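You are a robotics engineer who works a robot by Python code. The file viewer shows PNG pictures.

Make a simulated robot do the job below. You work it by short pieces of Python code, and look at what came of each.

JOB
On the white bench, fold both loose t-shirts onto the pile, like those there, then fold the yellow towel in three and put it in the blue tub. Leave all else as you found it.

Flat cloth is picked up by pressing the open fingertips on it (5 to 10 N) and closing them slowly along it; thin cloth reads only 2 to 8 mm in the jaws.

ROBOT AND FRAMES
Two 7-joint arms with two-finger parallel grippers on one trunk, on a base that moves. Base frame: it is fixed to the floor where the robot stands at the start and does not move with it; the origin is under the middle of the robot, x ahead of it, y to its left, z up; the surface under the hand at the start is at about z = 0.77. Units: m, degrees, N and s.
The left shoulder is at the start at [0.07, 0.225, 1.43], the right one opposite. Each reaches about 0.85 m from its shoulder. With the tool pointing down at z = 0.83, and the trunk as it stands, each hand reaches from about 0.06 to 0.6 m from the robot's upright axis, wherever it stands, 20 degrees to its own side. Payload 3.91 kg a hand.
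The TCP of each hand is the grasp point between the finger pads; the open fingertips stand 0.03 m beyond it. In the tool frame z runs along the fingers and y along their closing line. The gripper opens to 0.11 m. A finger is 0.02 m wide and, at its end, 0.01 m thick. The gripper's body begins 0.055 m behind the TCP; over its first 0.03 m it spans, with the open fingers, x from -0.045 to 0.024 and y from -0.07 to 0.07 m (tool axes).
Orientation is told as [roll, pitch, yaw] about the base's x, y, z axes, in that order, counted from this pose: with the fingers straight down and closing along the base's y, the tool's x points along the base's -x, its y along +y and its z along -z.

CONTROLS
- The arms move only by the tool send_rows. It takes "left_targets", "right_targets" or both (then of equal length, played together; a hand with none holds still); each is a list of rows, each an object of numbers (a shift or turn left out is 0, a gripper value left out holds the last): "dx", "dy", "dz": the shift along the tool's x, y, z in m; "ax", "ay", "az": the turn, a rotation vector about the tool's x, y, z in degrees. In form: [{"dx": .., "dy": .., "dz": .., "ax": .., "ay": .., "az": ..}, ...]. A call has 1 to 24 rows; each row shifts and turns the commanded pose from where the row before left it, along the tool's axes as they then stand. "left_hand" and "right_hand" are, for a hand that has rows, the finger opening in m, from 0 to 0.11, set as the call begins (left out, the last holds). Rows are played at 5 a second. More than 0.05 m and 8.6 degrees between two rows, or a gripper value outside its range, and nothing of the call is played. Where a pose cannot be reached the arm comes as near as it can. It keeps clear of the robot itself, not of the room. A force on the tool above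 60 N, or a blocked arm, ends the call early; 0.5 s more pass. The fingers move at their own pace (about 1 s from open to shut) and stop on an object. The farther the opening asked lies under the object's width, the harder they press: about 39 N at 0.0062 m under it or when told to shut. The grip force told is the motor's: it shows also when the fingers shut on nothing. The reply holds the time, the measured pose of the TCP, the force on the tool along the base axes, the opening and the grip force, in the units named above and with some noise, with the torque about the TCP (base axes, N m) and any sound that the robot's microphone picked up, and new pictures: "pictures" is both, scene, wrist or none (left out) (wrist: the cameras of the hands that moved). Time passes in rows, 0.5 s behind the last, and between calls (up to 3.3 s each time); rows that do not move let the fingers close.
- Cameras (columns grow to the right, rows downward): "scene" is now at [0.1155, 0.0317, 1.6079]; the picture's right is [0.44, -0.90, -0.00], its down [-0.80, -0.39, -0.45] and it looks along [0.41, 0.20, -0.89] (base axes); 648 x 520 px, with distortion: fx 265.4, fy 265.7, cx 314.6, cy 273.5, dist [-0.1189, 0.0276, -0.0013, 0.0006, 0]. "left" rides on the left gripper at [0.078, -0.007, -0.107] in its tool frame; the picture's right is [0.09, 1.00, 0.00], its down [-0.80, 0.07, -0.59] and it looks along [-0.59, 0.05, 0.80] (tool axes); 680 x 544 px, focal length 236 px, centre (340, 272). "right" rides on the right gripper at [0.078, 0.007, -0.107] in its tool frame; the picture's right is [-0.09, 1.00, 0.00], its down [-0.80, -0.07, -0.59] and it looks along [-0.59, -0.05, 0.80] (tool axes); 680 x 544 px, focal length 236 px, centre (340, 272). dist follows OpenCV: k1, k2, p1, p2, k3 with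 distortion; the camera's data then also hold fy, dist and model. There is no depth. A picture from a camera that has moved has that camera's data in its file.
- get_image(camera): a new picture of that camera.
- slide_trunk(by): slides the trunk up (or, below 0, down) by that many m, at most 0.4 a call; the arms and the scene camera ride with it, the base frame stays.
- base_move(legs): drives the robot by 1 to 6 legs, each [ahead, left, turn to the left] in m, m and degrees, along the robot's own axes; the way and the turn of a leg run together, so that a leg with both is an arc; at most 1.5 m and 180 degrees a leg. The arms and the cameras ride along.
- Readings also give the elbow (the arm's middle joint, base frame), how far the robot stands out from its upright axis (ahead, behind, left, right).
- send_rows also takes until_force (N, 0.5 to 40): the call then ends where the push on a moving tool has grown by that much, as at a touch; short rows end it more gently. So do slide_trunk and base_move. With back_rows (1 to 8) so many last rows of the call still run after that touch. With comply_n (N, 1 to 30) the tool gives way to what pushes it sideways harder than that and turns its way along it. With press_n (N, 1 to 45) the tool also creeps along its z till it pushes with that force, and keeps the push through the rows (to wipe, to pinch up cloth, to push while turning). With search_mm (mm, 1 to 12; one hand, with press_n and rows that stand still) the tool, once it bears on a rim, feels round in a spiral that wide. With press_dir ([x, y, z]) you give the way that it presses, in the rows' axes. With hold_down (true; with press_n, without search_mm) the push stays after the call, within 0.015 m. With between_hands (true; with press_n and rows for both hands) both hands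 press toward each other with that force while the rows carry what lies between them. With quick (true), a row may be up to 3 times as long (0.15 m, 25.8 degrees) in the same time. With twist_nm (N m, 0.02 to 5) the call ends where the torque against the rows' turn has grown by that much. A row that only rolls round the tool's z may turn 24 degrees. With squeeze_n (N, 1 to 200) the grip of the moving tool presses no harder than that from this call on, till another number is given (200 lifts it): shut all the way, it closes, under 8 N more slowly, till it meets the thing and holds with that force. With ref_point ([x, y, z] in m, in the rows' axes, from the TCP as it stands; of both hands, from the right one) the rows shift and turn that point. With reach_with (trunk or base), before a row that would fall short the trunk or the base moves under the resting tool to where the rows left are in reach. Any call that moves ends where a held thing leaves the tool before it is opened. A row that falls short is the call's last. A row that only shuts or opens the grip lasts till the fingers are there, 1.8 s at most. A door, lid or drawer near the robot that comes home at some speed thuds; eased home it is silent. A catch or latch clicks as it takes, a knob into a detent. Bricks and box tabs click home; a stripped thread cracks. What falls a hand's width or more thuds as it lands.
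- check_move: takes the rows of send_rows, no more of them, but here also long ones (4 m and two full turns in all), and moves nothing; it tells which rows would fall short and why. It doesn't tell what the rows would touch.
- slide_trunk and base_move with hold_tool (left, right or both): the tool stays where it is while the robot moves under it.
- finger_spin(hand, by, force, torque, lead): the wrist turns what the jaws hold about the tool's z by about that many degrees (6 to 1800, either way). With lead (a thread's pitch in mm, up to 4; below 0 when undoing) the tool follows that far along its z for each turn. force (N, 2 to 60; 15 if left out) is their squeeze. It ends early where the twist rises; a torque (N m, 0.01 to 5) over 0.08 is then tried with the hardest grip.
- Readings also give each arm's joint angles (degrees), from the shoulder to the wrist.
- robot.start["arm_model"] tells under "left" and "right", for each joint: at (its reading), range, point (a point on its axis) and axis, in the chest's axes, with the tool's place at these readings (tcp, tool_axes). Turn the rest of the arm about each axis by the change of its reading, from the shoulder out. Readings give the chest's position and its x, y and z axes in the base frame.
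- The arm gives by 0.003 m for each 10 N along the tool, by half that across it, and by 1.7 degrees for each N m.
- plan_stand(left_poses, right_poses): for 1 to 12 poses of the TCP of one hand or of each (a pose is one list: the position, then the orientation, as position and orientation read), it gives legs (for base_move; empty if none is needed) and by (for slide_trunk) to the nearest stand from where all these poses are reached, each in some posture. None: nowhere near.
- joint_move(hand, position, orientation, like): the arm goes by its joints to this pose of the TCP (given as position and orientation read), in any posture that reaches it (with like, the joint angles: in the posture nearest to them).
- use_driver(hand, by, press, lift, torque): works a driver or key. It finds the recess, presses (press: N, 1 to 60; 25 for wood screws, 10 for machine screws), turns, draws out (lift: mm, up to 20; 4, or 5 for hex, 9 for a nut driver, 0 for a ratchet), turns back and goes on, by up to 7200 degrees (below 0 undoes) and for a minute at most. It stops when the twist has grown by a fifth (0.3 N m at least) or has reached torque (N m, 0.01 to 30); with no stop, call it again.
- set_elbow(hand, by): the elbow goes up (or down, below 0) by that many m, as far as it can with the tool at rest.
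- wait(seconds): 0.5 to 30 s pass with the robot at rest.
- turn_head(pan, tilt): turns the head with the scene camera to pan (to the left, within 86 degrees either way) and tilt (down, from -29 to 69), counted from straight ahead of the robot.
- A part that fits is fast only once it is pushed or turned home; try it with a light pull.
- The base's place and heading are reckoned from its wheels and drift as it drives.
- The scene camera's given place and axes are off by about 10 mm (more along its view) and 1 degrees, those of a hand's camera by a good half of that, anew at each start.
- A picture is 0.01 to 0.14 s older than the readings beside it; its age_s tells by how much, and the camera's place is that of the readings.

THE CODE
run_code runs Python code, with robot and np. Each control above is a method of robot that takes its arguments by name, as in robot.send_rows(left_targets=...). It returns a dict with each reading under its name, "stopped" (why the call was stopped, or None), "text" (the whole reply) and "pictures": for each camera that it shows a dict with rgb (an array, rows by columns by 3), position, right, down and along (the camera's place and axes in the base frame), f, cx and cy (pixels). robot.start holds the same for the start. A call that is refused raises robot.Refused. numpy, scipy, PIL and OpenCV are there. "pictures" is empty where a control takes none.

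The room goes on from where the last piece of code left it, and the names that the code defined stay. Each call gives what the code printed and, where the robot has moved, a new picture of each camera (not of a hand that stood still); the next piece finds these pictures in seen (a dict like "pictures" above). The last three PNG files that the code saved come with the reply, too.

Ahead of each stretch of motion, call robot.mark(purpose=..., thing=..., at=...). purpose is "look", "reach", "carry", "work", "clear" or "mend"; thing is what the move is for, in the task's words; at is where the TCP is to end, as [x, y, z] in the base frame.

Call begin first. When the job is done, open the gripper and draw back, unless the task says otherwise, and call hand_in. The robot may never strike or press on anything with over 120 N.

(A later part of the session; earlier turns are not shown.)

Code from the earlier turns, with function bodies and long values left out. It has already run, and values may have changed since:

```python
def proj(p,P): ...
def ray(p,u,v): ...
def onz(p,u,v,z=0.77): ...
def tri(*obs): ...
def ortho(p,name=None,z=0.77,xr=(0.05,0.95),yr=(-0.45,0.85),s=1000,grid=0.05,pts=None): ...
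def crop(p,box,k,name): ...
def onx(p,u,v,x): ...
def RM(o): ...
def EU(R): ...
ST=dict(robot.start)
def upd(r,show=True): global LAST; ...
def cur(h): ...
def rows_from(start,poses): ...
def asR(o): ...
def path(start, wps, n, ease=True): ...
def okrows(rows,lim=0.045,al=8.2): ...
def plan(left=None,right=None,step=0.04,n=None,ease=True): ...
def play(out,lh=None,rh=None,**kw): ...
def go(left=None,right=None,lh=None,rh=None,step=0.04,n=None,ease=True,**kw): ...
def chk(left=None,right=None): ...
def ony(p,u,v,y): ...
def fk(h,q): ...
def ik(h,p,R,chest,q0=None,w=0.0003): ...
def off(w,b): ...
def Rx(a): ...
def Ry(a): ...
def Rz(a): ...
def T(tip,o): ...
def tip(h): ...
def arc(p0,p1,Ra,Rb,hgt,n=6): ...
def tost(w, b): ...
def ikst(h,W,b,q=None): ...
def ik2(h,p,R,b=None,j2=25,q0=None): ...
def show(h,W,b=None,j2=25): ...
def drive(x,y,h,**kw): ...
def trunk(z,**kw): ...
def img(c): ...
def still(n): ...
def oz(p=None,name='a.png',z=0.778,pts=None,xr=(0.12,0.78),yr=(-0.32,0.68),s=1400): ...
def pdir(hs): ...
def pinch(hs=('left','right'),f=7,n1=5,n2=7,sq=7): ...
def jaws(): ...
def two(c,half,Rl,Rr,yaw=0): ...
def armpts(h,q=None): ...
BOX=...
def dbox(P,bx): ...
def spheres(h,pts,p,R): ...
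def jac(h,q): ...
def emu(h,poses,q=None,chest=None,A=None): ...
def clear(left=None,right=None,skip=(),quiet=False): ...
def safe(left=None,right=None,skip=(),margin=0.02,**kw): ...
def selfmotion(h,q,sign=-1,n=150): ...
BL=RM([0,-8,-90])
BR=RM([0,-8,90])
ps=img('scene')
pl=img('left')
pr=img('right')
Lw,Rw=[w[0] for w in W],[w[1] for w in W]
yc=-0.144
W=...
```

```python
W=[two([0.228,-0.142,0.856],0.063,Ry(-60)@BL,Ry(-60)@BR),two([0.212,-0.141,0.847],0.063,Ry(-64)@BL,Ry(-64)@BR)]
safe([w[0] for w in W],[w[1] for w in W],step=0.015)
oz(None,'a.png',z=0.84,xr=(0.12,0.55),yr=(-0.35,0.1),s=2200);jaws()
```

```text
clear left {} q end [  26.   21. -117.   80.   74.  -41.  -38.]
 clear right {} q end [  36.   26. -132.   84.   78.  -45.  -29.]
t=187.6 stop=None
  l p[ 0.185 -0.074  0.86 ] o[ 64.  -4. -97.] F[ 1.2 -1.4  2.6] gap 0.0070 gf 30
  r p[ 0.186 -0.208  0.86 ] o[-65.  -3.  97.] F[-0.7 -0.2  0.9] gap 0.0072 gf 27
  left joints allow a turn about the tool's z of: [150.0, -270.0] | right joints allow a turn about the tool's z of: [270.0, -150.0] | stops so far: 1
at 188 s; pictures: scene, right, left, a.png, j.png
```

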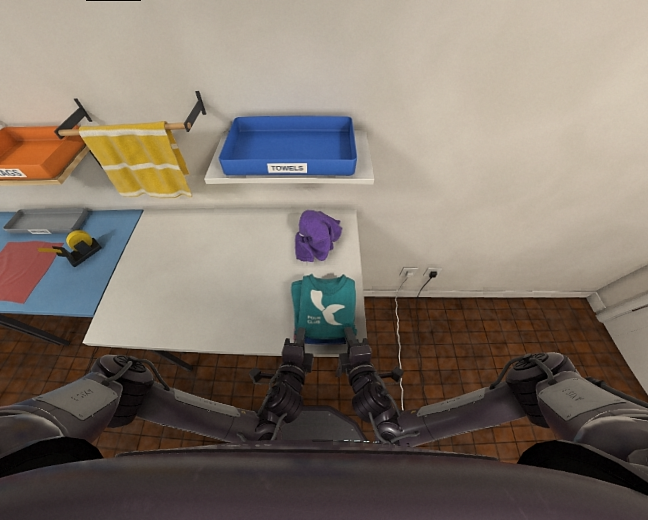

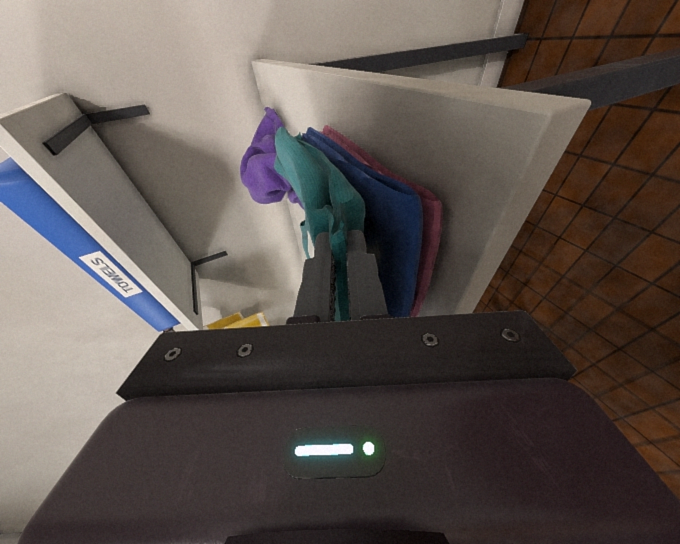

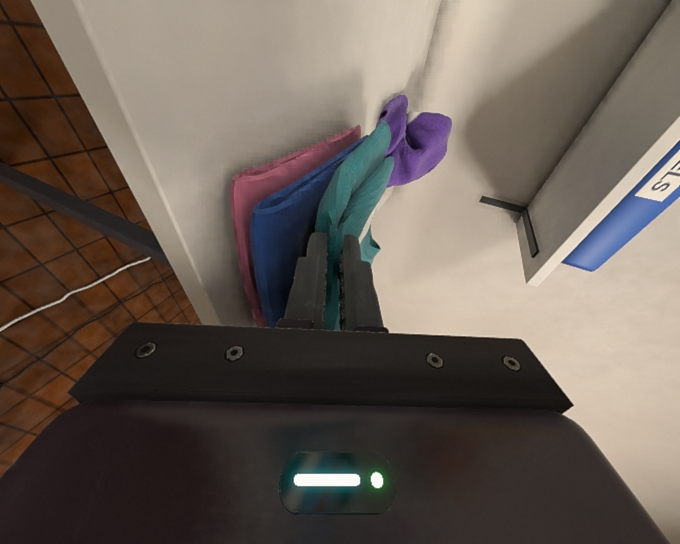

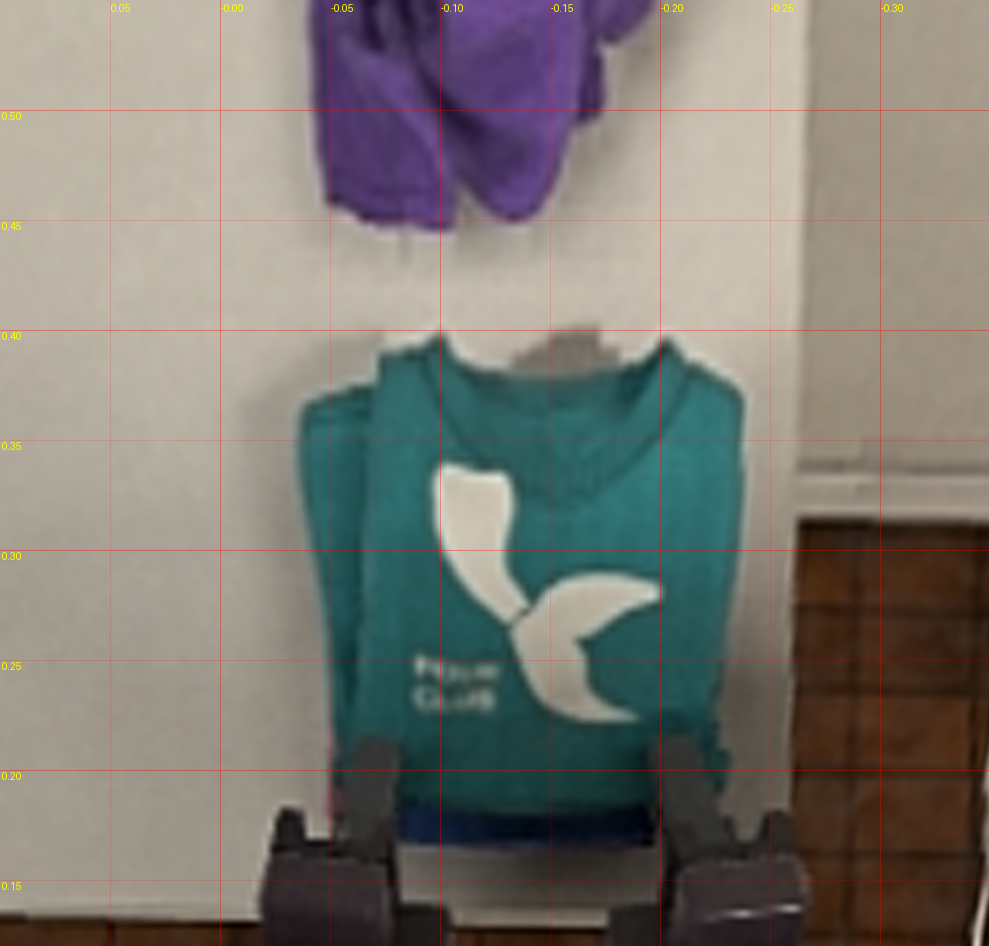

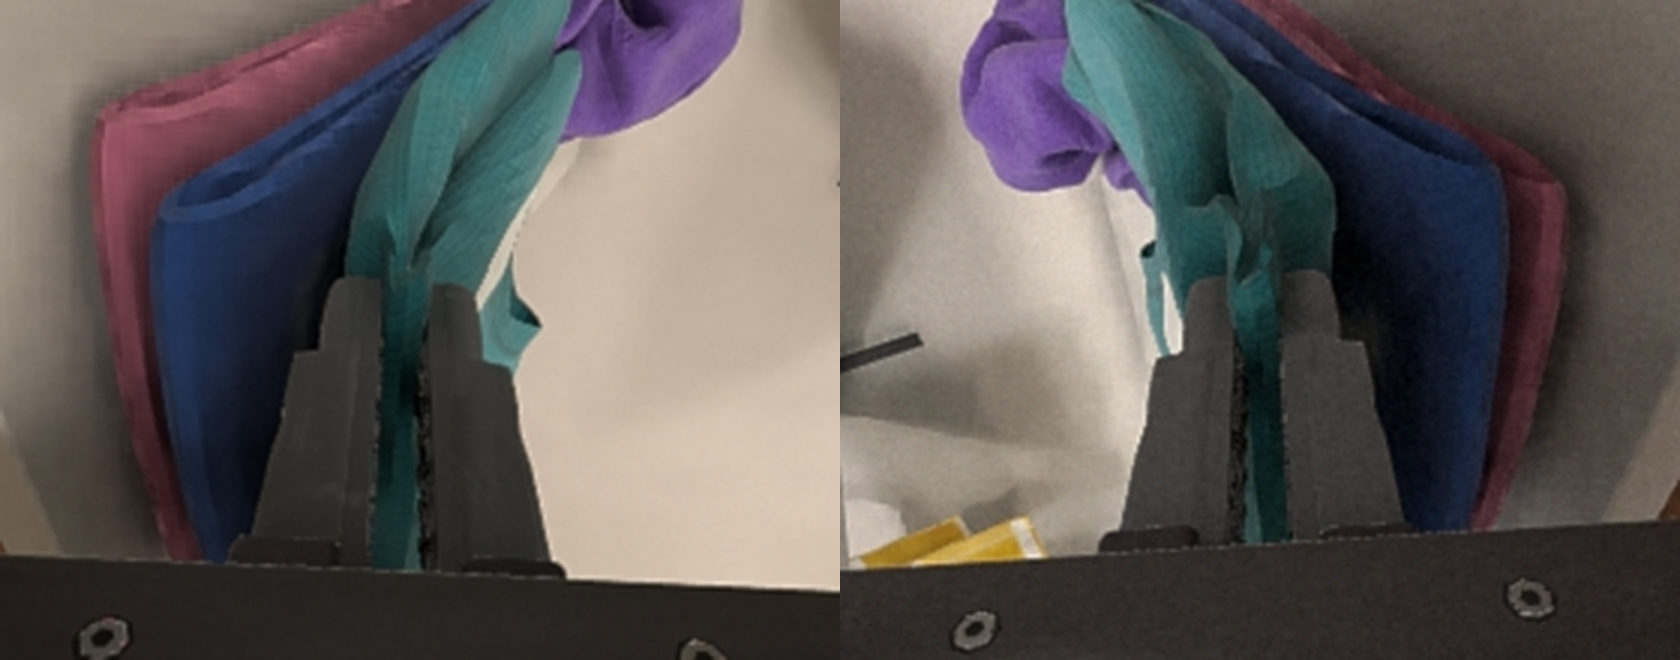

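```python
robot.mark(purpose='clear',thing='teal t-shirt',at=[0.2,0.08,0.95])
W=[two([0.21,-0.141,0.845],0.063,Ry(-64)@BL,Ry(-64)@BR)]
go([w[0] for w in W],[w[1] for w in W],lh=0.026,rh=0.026,n=4)
W=[two([0.18,-0.141,0.852],0.11,Ry(-62)@BL,Ry(-62)@BR),two([0.19,-0.141,0.92],0.17,Ry(-45)@RM([0,0,-60]),Ry(-45)@RM([0,0,60])),two([0.26,-0.141,0.96],0.20,RM([0,-35,0]),RM([0,-35,0]))]
safe([w[0] for w in W],[w[1] for w in W],lh=0.04,rh=0.04)
print(ST['left_joint angles'],ST['right_joint angles'],ST['left_elbow'],ST['right_elbow'])
oz(None,'a.png',z=0.84,xr=(0.12,0.75),yr=(-0.35,0.1),s=1800)
```

```text
t=189.5 stop=None
  l p[ 0.184 -0.074  0.858] o[ 64.  -4. -97.] F[ 0.3 -1.1  2.9] gap 0.0260 gf 0
  r p[ 0.183 -0.208  0.857] o[-64.  -3.  97.] F[ 0.  -0.3  1.1] gap 0.0261 gf 0
  left joints allow a turn about the tool's z of: [150.0, -270.0] | right joints allow a turn about the tool's z of: [270.0, -150.0] | stops so far: 1
 clear left {} q end [ -4.  44. -34. 122. -13. -65.  65.]
 clear right {} q end [ 34.  69. -73. 122. -25. -51. 103.]
t=193.2 stop=None
  l p[0.241 0.059 0.985] o[  0. -35.   0.] F[ 0.5 -0.4  2.6] gap 0.0400 gf 0
  r p[ 0.243 -0.342  0.985] o[  0. -34.  -0.] F[-0.4 -0.1  1.2] gap 0.0400 gf 0
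  left joints allow a turn about the tool's z of: [330.0, -120.0] | right joints allow a turn about the tool's z of: [180.0, -290.0] | stops so far: 1
[-11.9, 36.3, -28.7, 122.8, 0.4, -66.4, 45.0] [30.2, 69.1, -68.0, 122.6, -26.3, -51.4, 103.4] [-0.15, 0.286, 1.145] [-0.05, -0.608, 1.287]
at 193 s; pictures: scene, right, left, a.png
```

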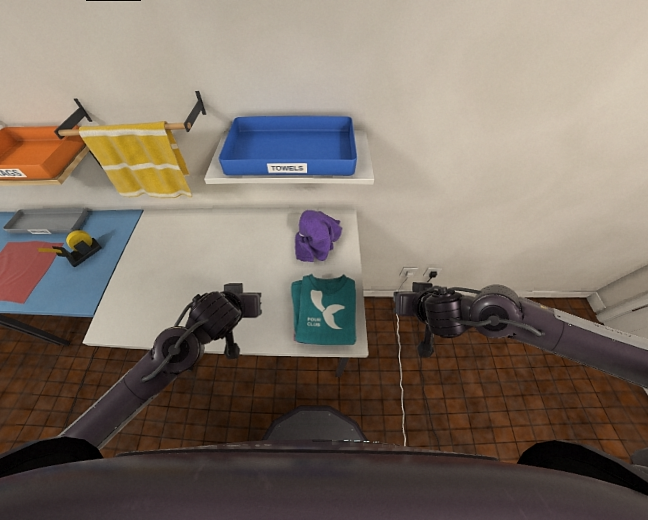

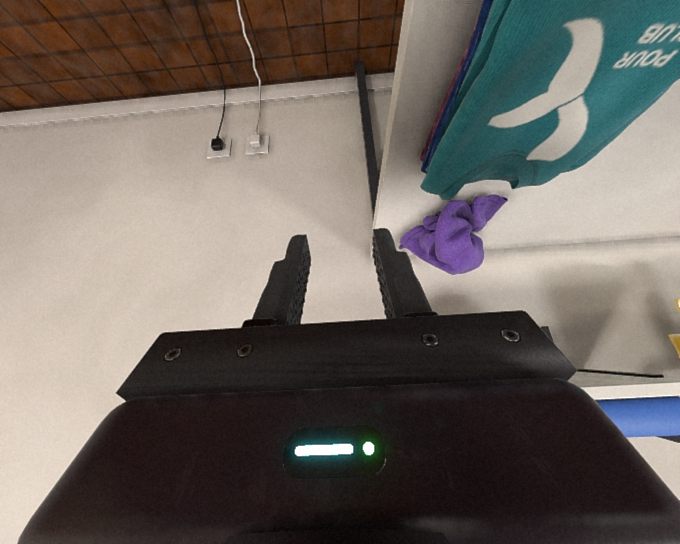

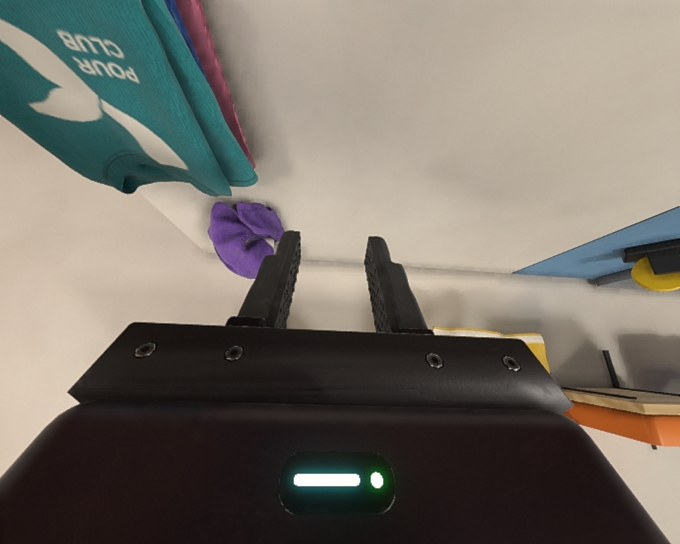

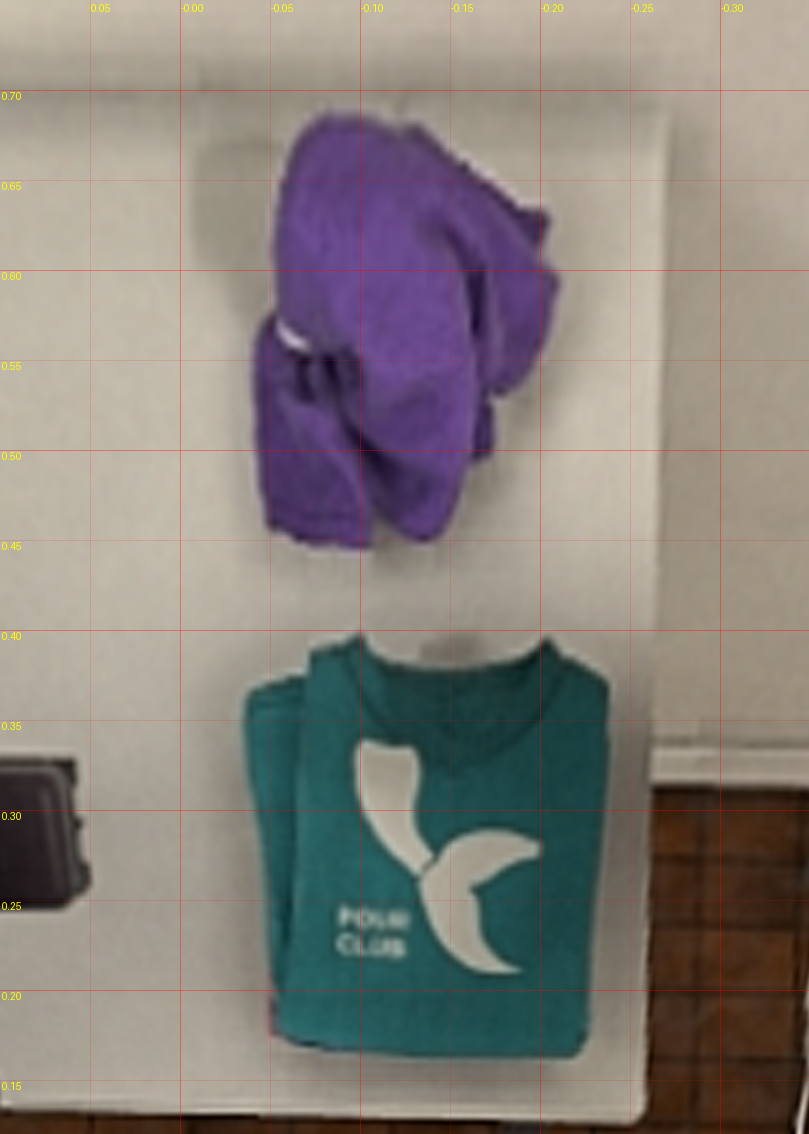

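```python
S3=dict(seen);pl,pr,ps=S3['left'],S3['right'],S3['scene']
crop(ps,(280,200,370,355),8,'a.png');crop(pr,(385,170,525,290),8,'b.png');crop(pl,(190,180,310,290),8,'c.png')
print('tail right tip',tri((pl,28,107),(pr,489,124),(ps,344,307.5)))
print('tail join',tri((pl,99,98),(pr,556,109),(ps,322,311)))
print('blob',tri((pl,188,166),(pr,529,158),(ps,322,291)))
```

```text
tail right tip (array([ 0.278, -0.203,  0.846]), [0.0023, 0.0044, 0.0059])
tail join (array([ 0.273, -0.142,  0.837]), [0.0047, 0.0095, 0.0112])
blob (array([ 0.348, -0.126,  0.827]), [0.0094, 0.0018, 0.0105])
at 193 s; pictures: a.png, b.png, c.png
```

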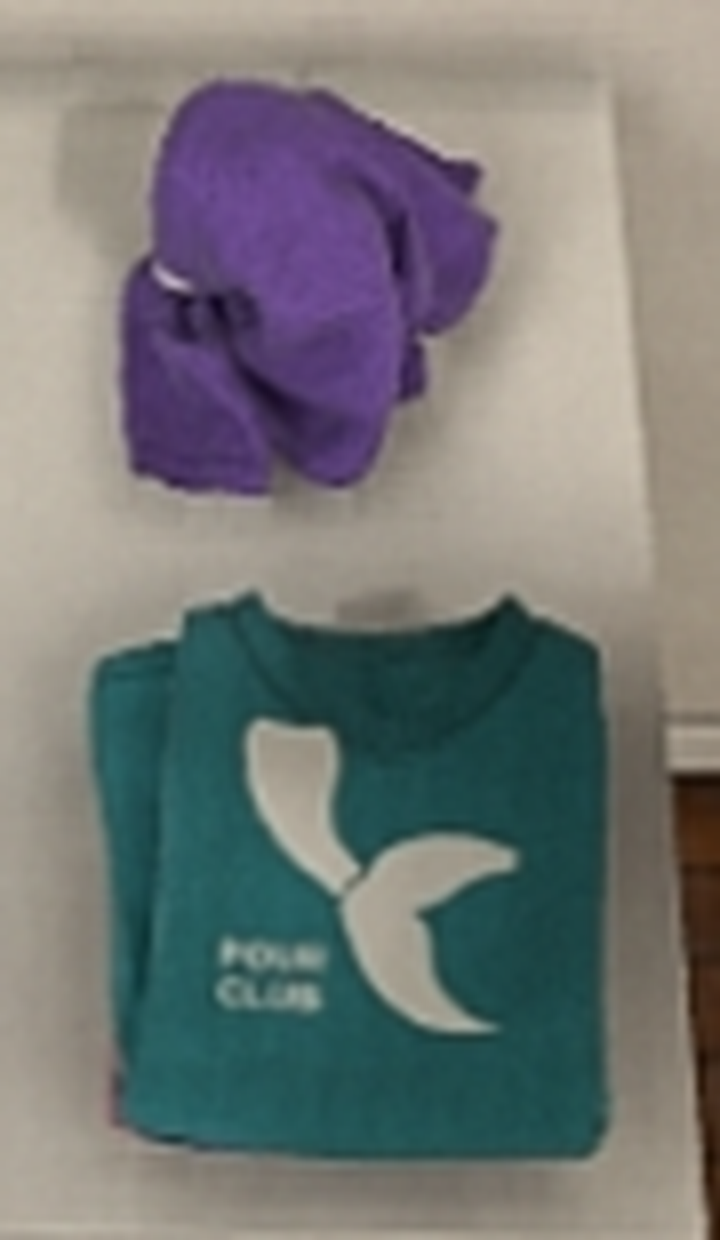

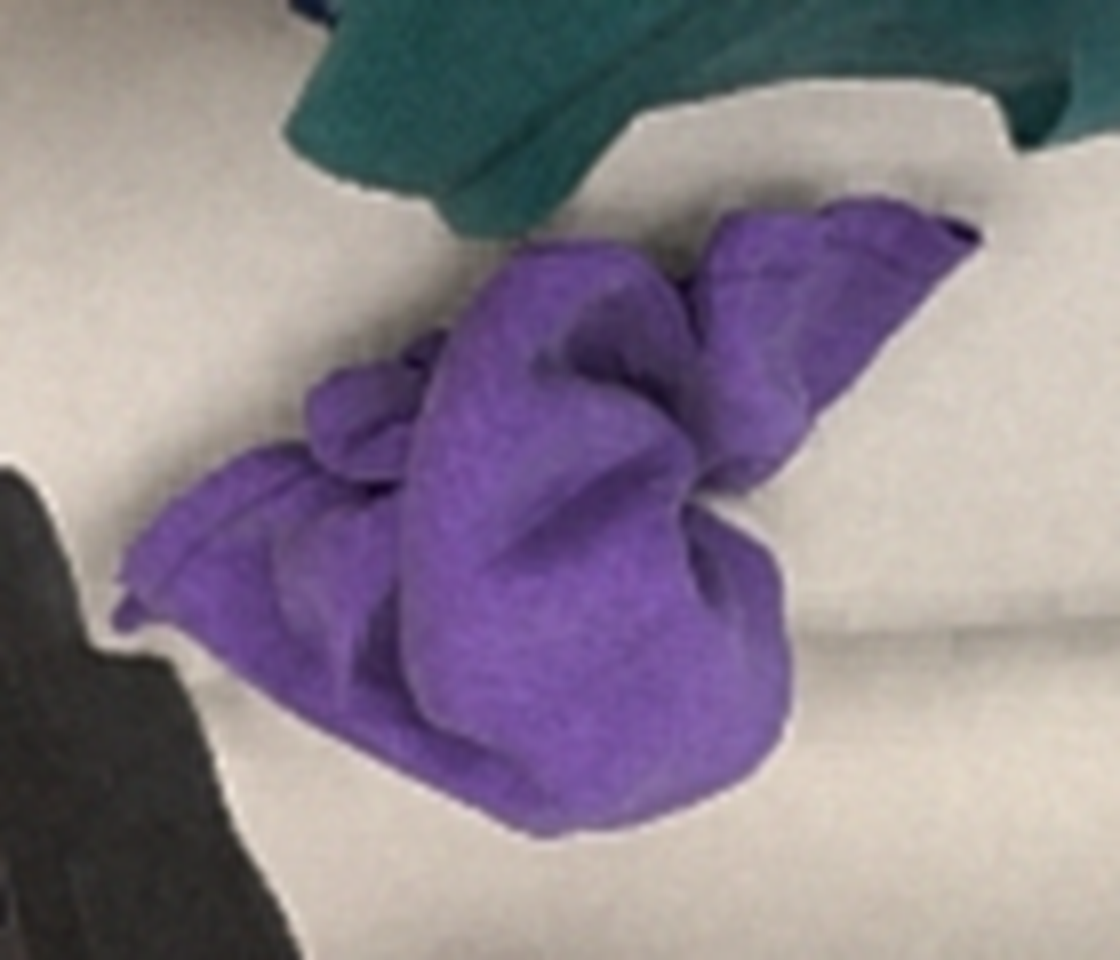

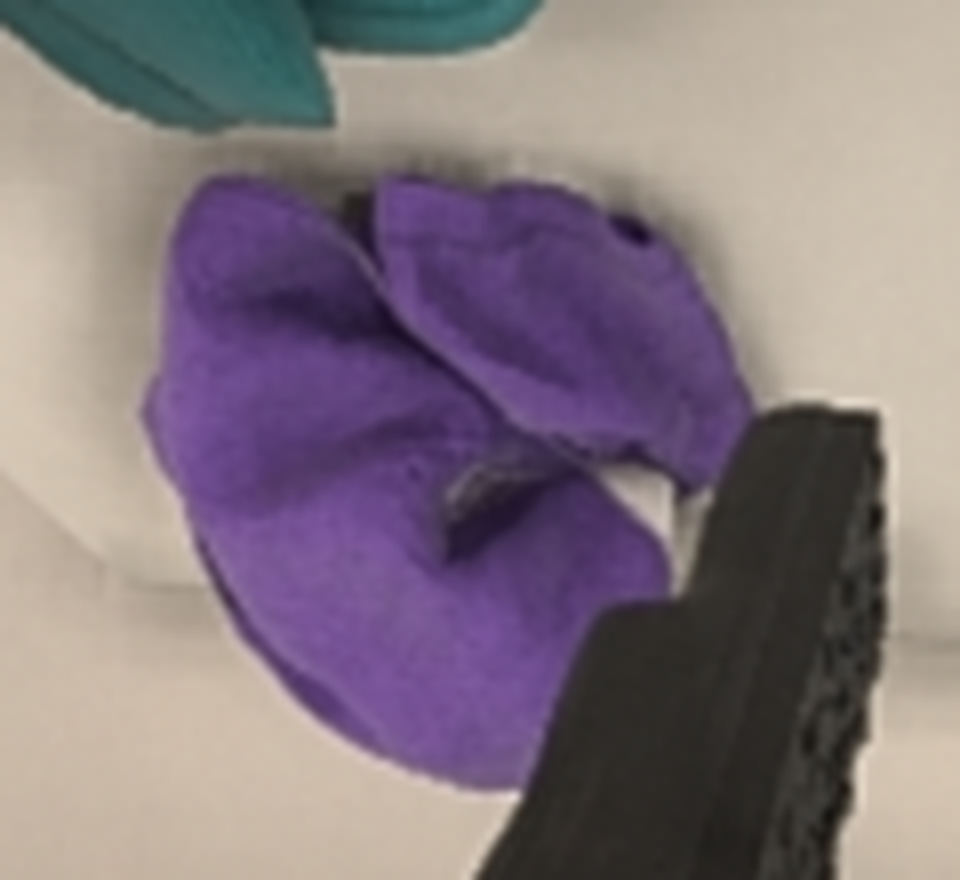

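```python
print('sleeve corners',tri((pr,385+980/8,170+238/8),(pl,190+650/8,180+225/8),(ps,280+130/8,200+470/8)),tri((pr,385+725/8,170+215/8),(pl,190+380/8,180+178/8),(ps,280+268/8,200+492/8)))
BOX['pile']=([0.17,-0.245,0.77],[0.41,-0.03,0.855])
robot.mark(purpose='reach',thing='purple t-shirt',at=[0.49,-0.05,0.80])
upd(robot.set_elbow(hand='right',by=-0.15))
drive(-0.06,-0.03,0)
trunk(1.34)
print(tip('left'),tip('right'),ST['left_joint angles'],ST['right_joint angles'])
SL=RM([0,-30,-65])
Lw=[T([0.49,-0.055,0.83],SL)]
chk(Lw,None);clear(Lw+[T([0.49,-0.055,0.78],SL)],None)
```

```text
sleeve corners (array([ 0.493, -0.051,  0.788]), [0.0026, 0.0043, 0.0063]) (array([ 0.483, -0.111,  0.785]), [0.0031, 0.0034, 0.0035])
t=195.3 stop=None
  l p[0.241 0.059 0.985] o[  0. -35.   0.] F[ 0.2 -1.   2.6] gap 0.0400 gf 0
  r p[ 0.242 -0.34   0.985] o[  0. -34.  -0.] F[0.7 0.4 0.2] gap 0.0400 gf 0
  stops so far: 1
t=197.3 stop=None
  l p[0.367 0.142 0.985] o[  0. -35.   0.] F[-1.6 -2.5  0.1] gap 0.0400 gf 0
  r p[ 0.37  -0.258  0.984] o[  0. -34.  -0.] F[0.7 0.9 1.9] gap 0.0400 gf 0
  stops so far: 1
  base [-0.058, -0.028, -0.1] chest [-0.0583, -0.0273, 1.3902]
t=198.5 stop=None
  l p[0.366 0.142 0.935] o[  0. -35.   0.] F[ 0.1 -2.7 -0.9] gap 0.0400 gf 0
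  r p[ 0.369 -0.258  0.934] o[  0. -35.  -0.] F[0.6 0.  1.8] gap 0.0400 gf 0
  stops so far: 1
  chest [-0.0594, -0.0275, 1.34]
[0.384 0.142 0.91 ] [ 0.386 -0.259  0.909] [-11.8, 36.1, -28.6, 122.7, 0.0, -66.4, 45.1] [-21.3, 29.1, -6.2, 122.6, -21.5, -60.7, 47.1]
every row is in reach
 clear left {'shelf': (0.029, 'j6', 25), 'pile': (-0.001, 'body', 29)} q end [ 27.   3. -29.  53. -44. -40.   3.]
at 199 s; pictures: scene, right, left
```

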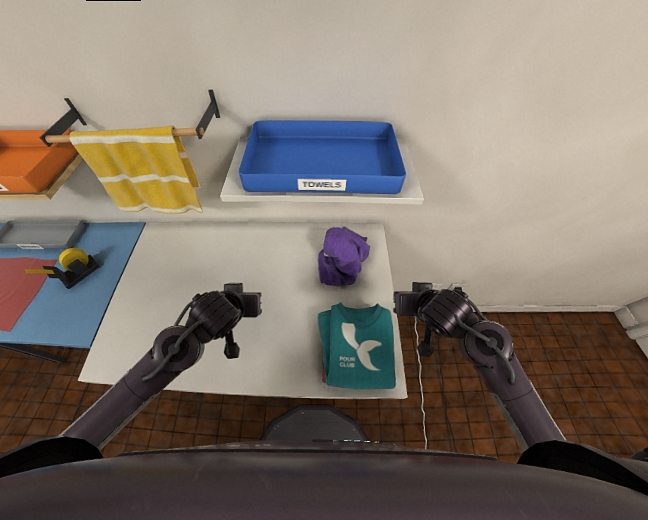

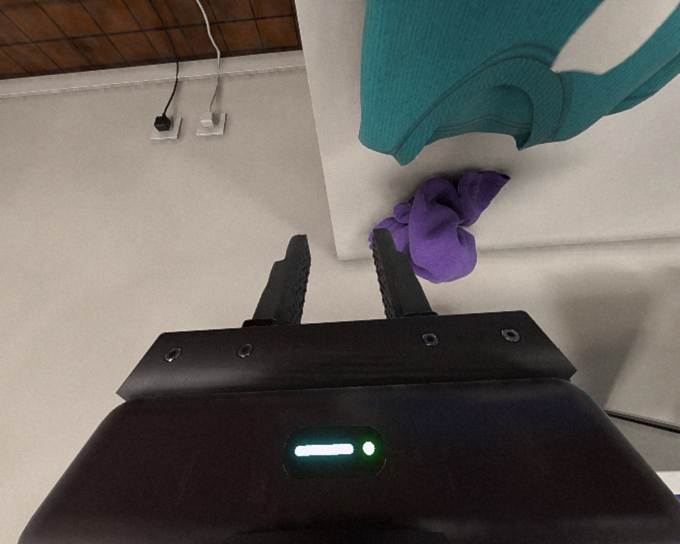

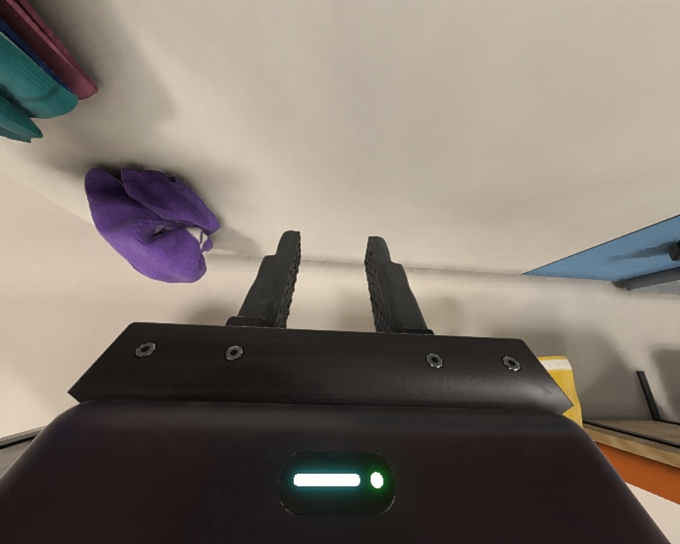

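```python
SL=RM([0,-38,-75])@Rx(-3)
Lw=[T([0.44,0.05,0.85],RM([0,-38,-45])),T([0.497,-0.05,0.812],SL)]
clear(Lw+[T([0.5,-0.065,0.778],SL)],None)
safe(Lw,None,margin=0.01)
print(ST['left_joint angles'])
pl=img('left');crop(pl,(170,100,520,350),3.5,'a.png');oz(pl,'b.png',z=0.785,xr=(0.42,0.72),yr=(-0.25,0.05),s=3000)
```

```text
clear left {'shelf': (0.033, 'j5', 27), 'bench': (0.042, 'cam', 29), 'pile': (0.008, 'body', 29)} q end [ 34.   6. -39.  45. -46. -20.   2.]
 clear left {'shelf': (0.032, 'j5', 29), 'pile': (0.024, 'body', 29)} q end [ 32.  11. -37.  56. -51. -24.   7.]
t=202.0 stop=None
  l p[ 0.492 -0.033  0.836] o[  3. -38. -75.] F[-2.3 -2.2  1.4] gap 0.0400 gf 0
  r p[ 0.37  -0.259  0.934] o[  0. -34.  -0.] F[0.9 0.  1.9] gap 0.0400 gf 0
  left joints allow a turn about the tool's z of: [260.0, -120.0] | stops so far: 1
[31.0, 11.2, -36.9, 57.3, -51.2, -24.2, 7.9]
at 202 s; pictures: scene, left, a.png, b.png
```

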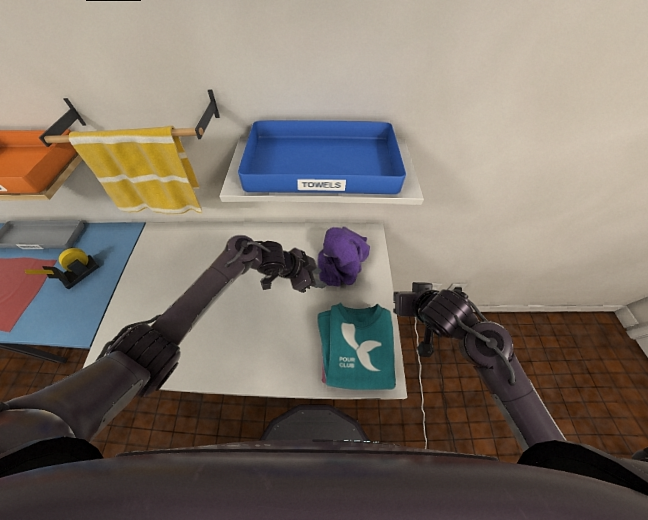

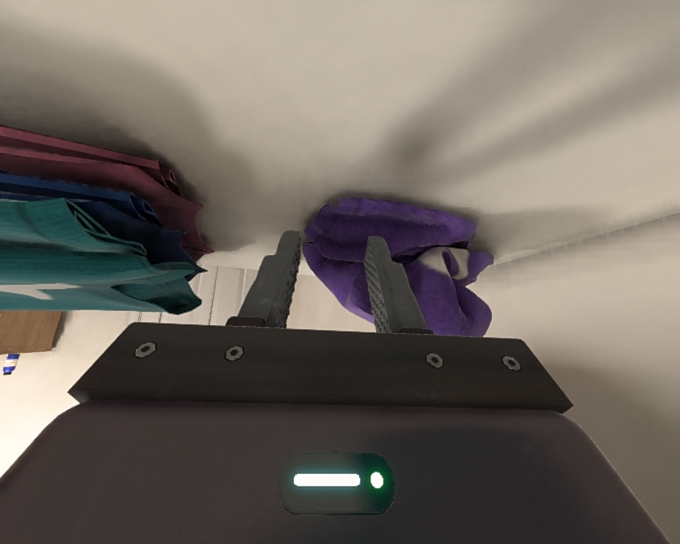

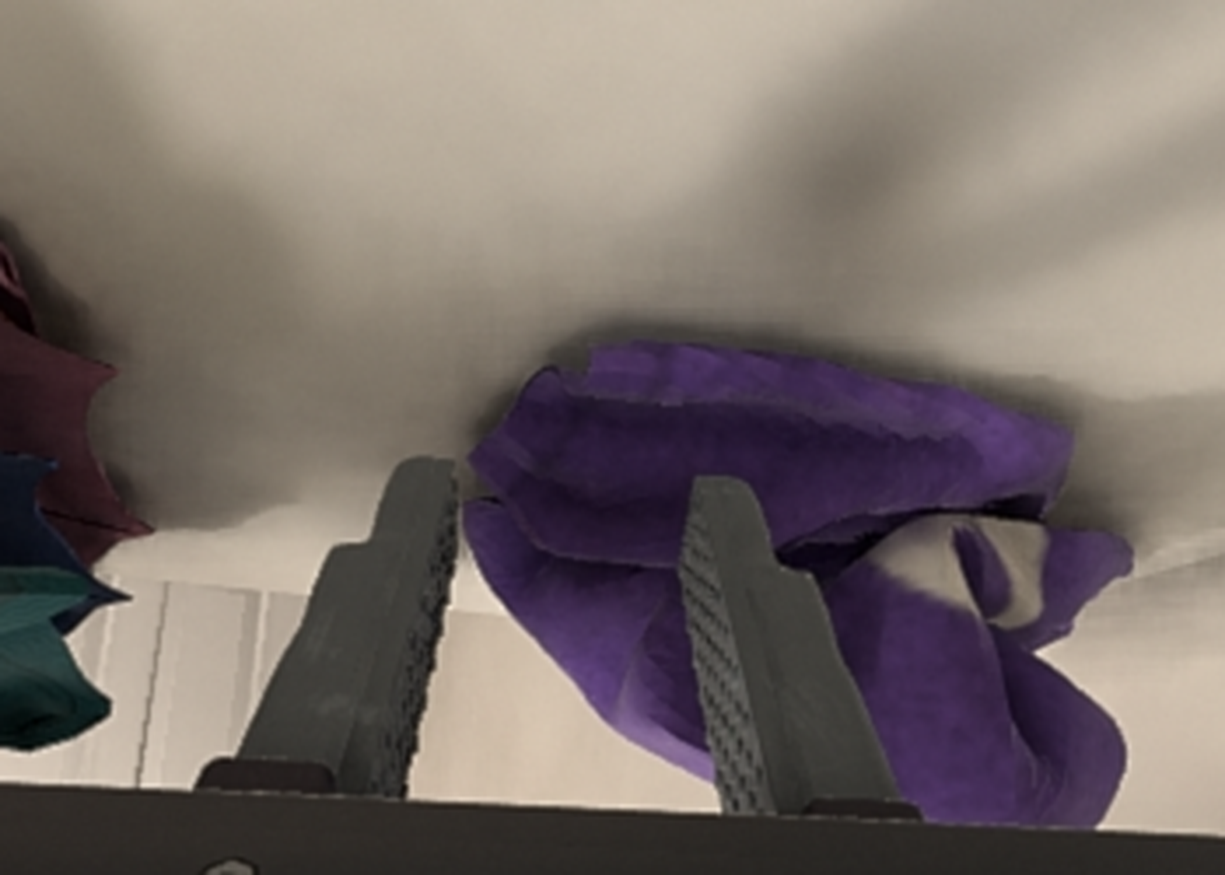

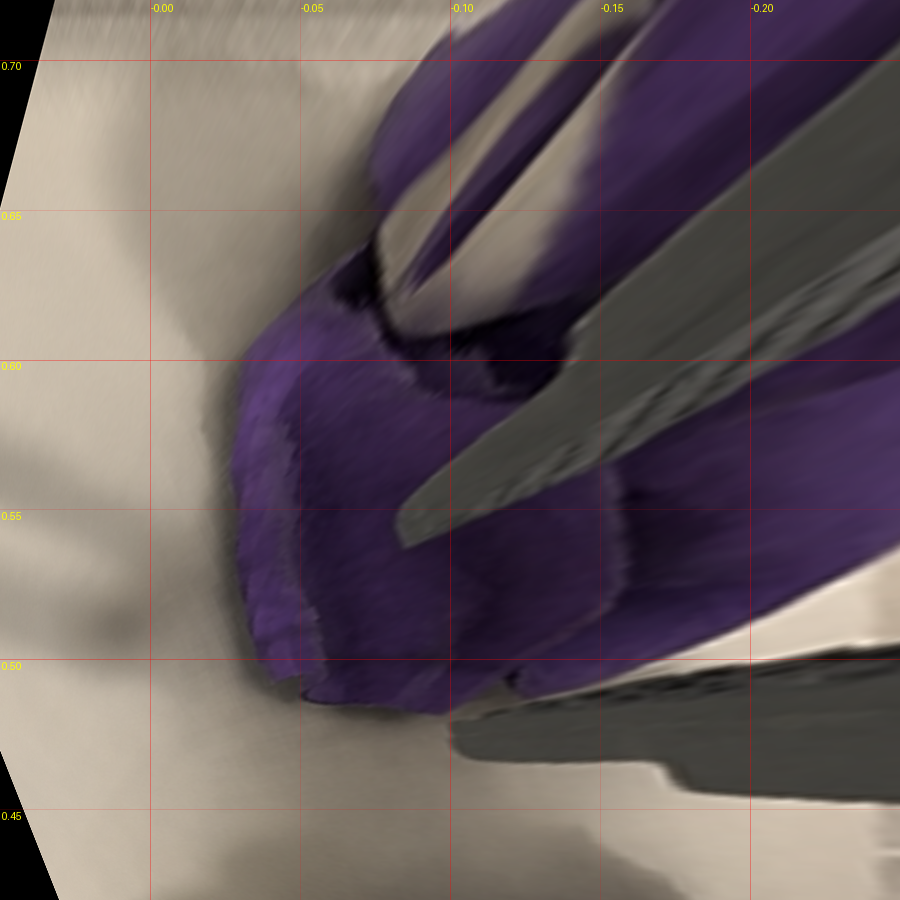

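```python
go([T([0.501,-0.056,0.78],SL)],None,n=4)
pinch(('left',),n1=4,n2=7);crop(img('left'),(170,100,520,350),3.5,'a.png')
```

```text
t=203.1 stop=None
  l p[ 0.495 -0.039  0.804] o[  3. -38. -76.] F[-2.  -2.5 -0.3] gap 0.0400 gf 0
  r p[ 0.37  -0.259  0.934] o[  0. -34.  -0.] F[ 0.9 -0.1  1.9] gap 0.0400 gf 0
  left joints allow a turn about the tool's z of: [260.0, -120.0] | stops so far: 1
t=204.1 stop=None
  l p[ 0.495 -0.038  0.801] o[  3. -38. -76.] F[-2.7 -1.5  8.4] gap 0.0402 gf 1
  r p[ 0.369 -0.259  0.934] o[  0. -35.  -0.] F[1. 0. 2.] gap 0.0400 gf 0
  left joints allow a turn about the tool's z of: [260.0, -120.0] | stops so far: 1
  tips [array([ 0.501, -0.055,  0.778])]
t=208.9 stop=None
  l p[ 0.492 -0.038  0.8  ] o[  3. -38. -75.] F[-7.6 -2.2  6.7] gap 0.0000 gf 30
  r p[ 0.369 -0.259  0.934] o[  0. -35.  -0.] F[-0.4  0.2  1. ] gap 0.0400 gf 0
  left joints allow a turn about the tool's z of: [260.0, -120.0] | stops so far: 1
  tips [array([ 0.498, -0.055,  0.777])]
at 209 s; pictures: scene, left, a.png
```

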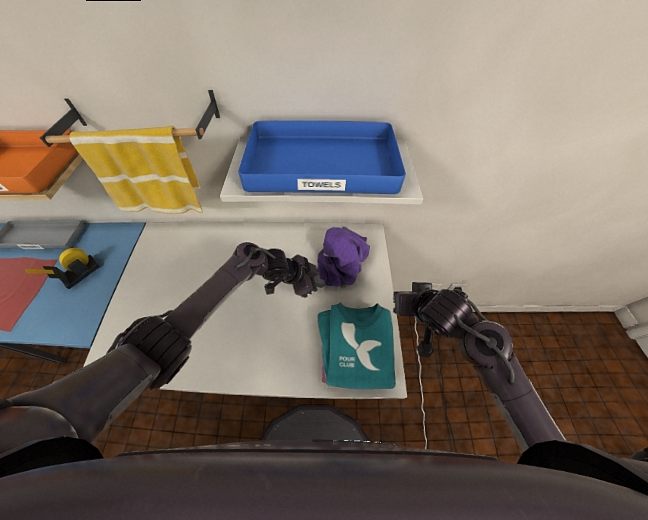

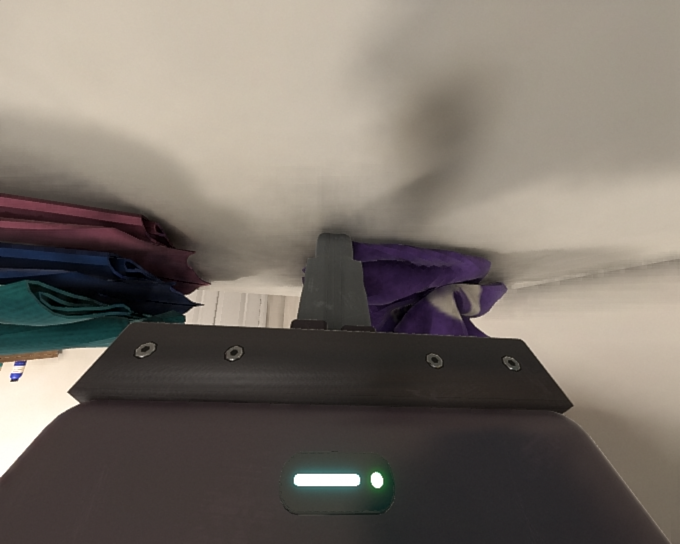

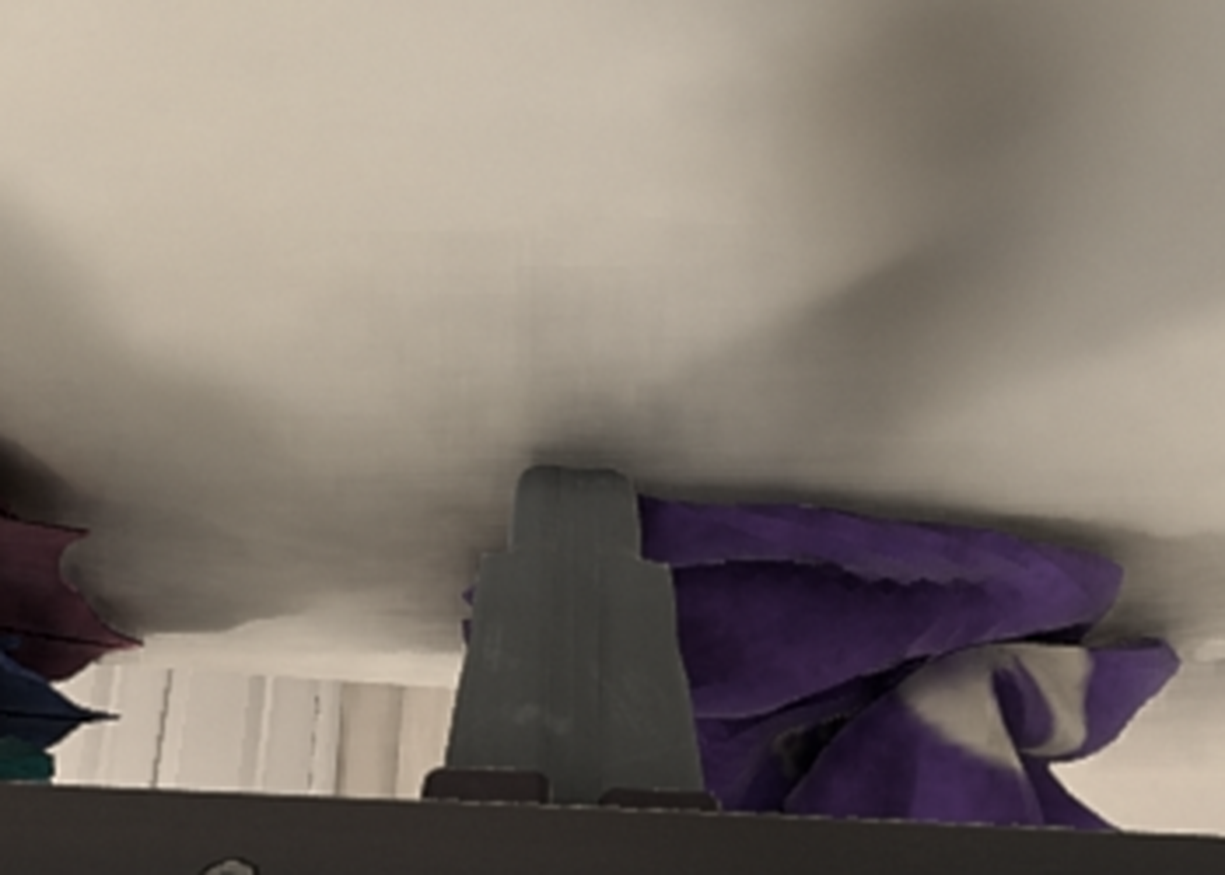

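```python
robot.mark(purpose='mend',thing='purple t-shirt',at=[0.495,-0.063,0.80])
SL=RM([0,-33,-80])@Rx(-3)
clear([T([0.5,-0.06,0.80],SL),T([0.501,-0.08,0.80],SL),T([0.501,-0.08,0.779],SL)],None)
go([T([0.499,-0.052,0.80],SL),T([0.501,-0.07,0.806],SL)],None,lh=0.042,n=5)
pl=img('left');crop(pl,(170,100,520,350),3.5,'a.png');oz(pl,'b.png',z=0.778,xr=(0.42,0.72),yr=(-0.25,0.05),s=3000);oz(None,'c.png',z=0.78,xr=(0.35,0.75),yr=(-0.3,0.1),s=2200)
```

```text
clear left {'shelf': (0.012, 'j5', 14), 'tub': (0.044, 'j5', 22), 'bench': (0.044, 'cam', 0), 'pile': (0.003, 'body', 29)} q end [ 40.   2. -42.  37. -49. -23.   0.]
t=210.2 stop=None
  l p[ 0.498 -0.055  0.829] o[  4. -33. -80.] F[-2.1 -1.6  0.6] gap 0.0420 gf 0
  r p[ 0.37  -0.259  0.934] o[  0. -35.  -0.] F[-0.9  0.7  0.8] gap 0.0400 gf 0
  left joints allow a turn about the tool's z of: [260.0, -110.0] | stops so far: 1
at 210 s; pictures: scene, left, a.png, b.png, c.png
```

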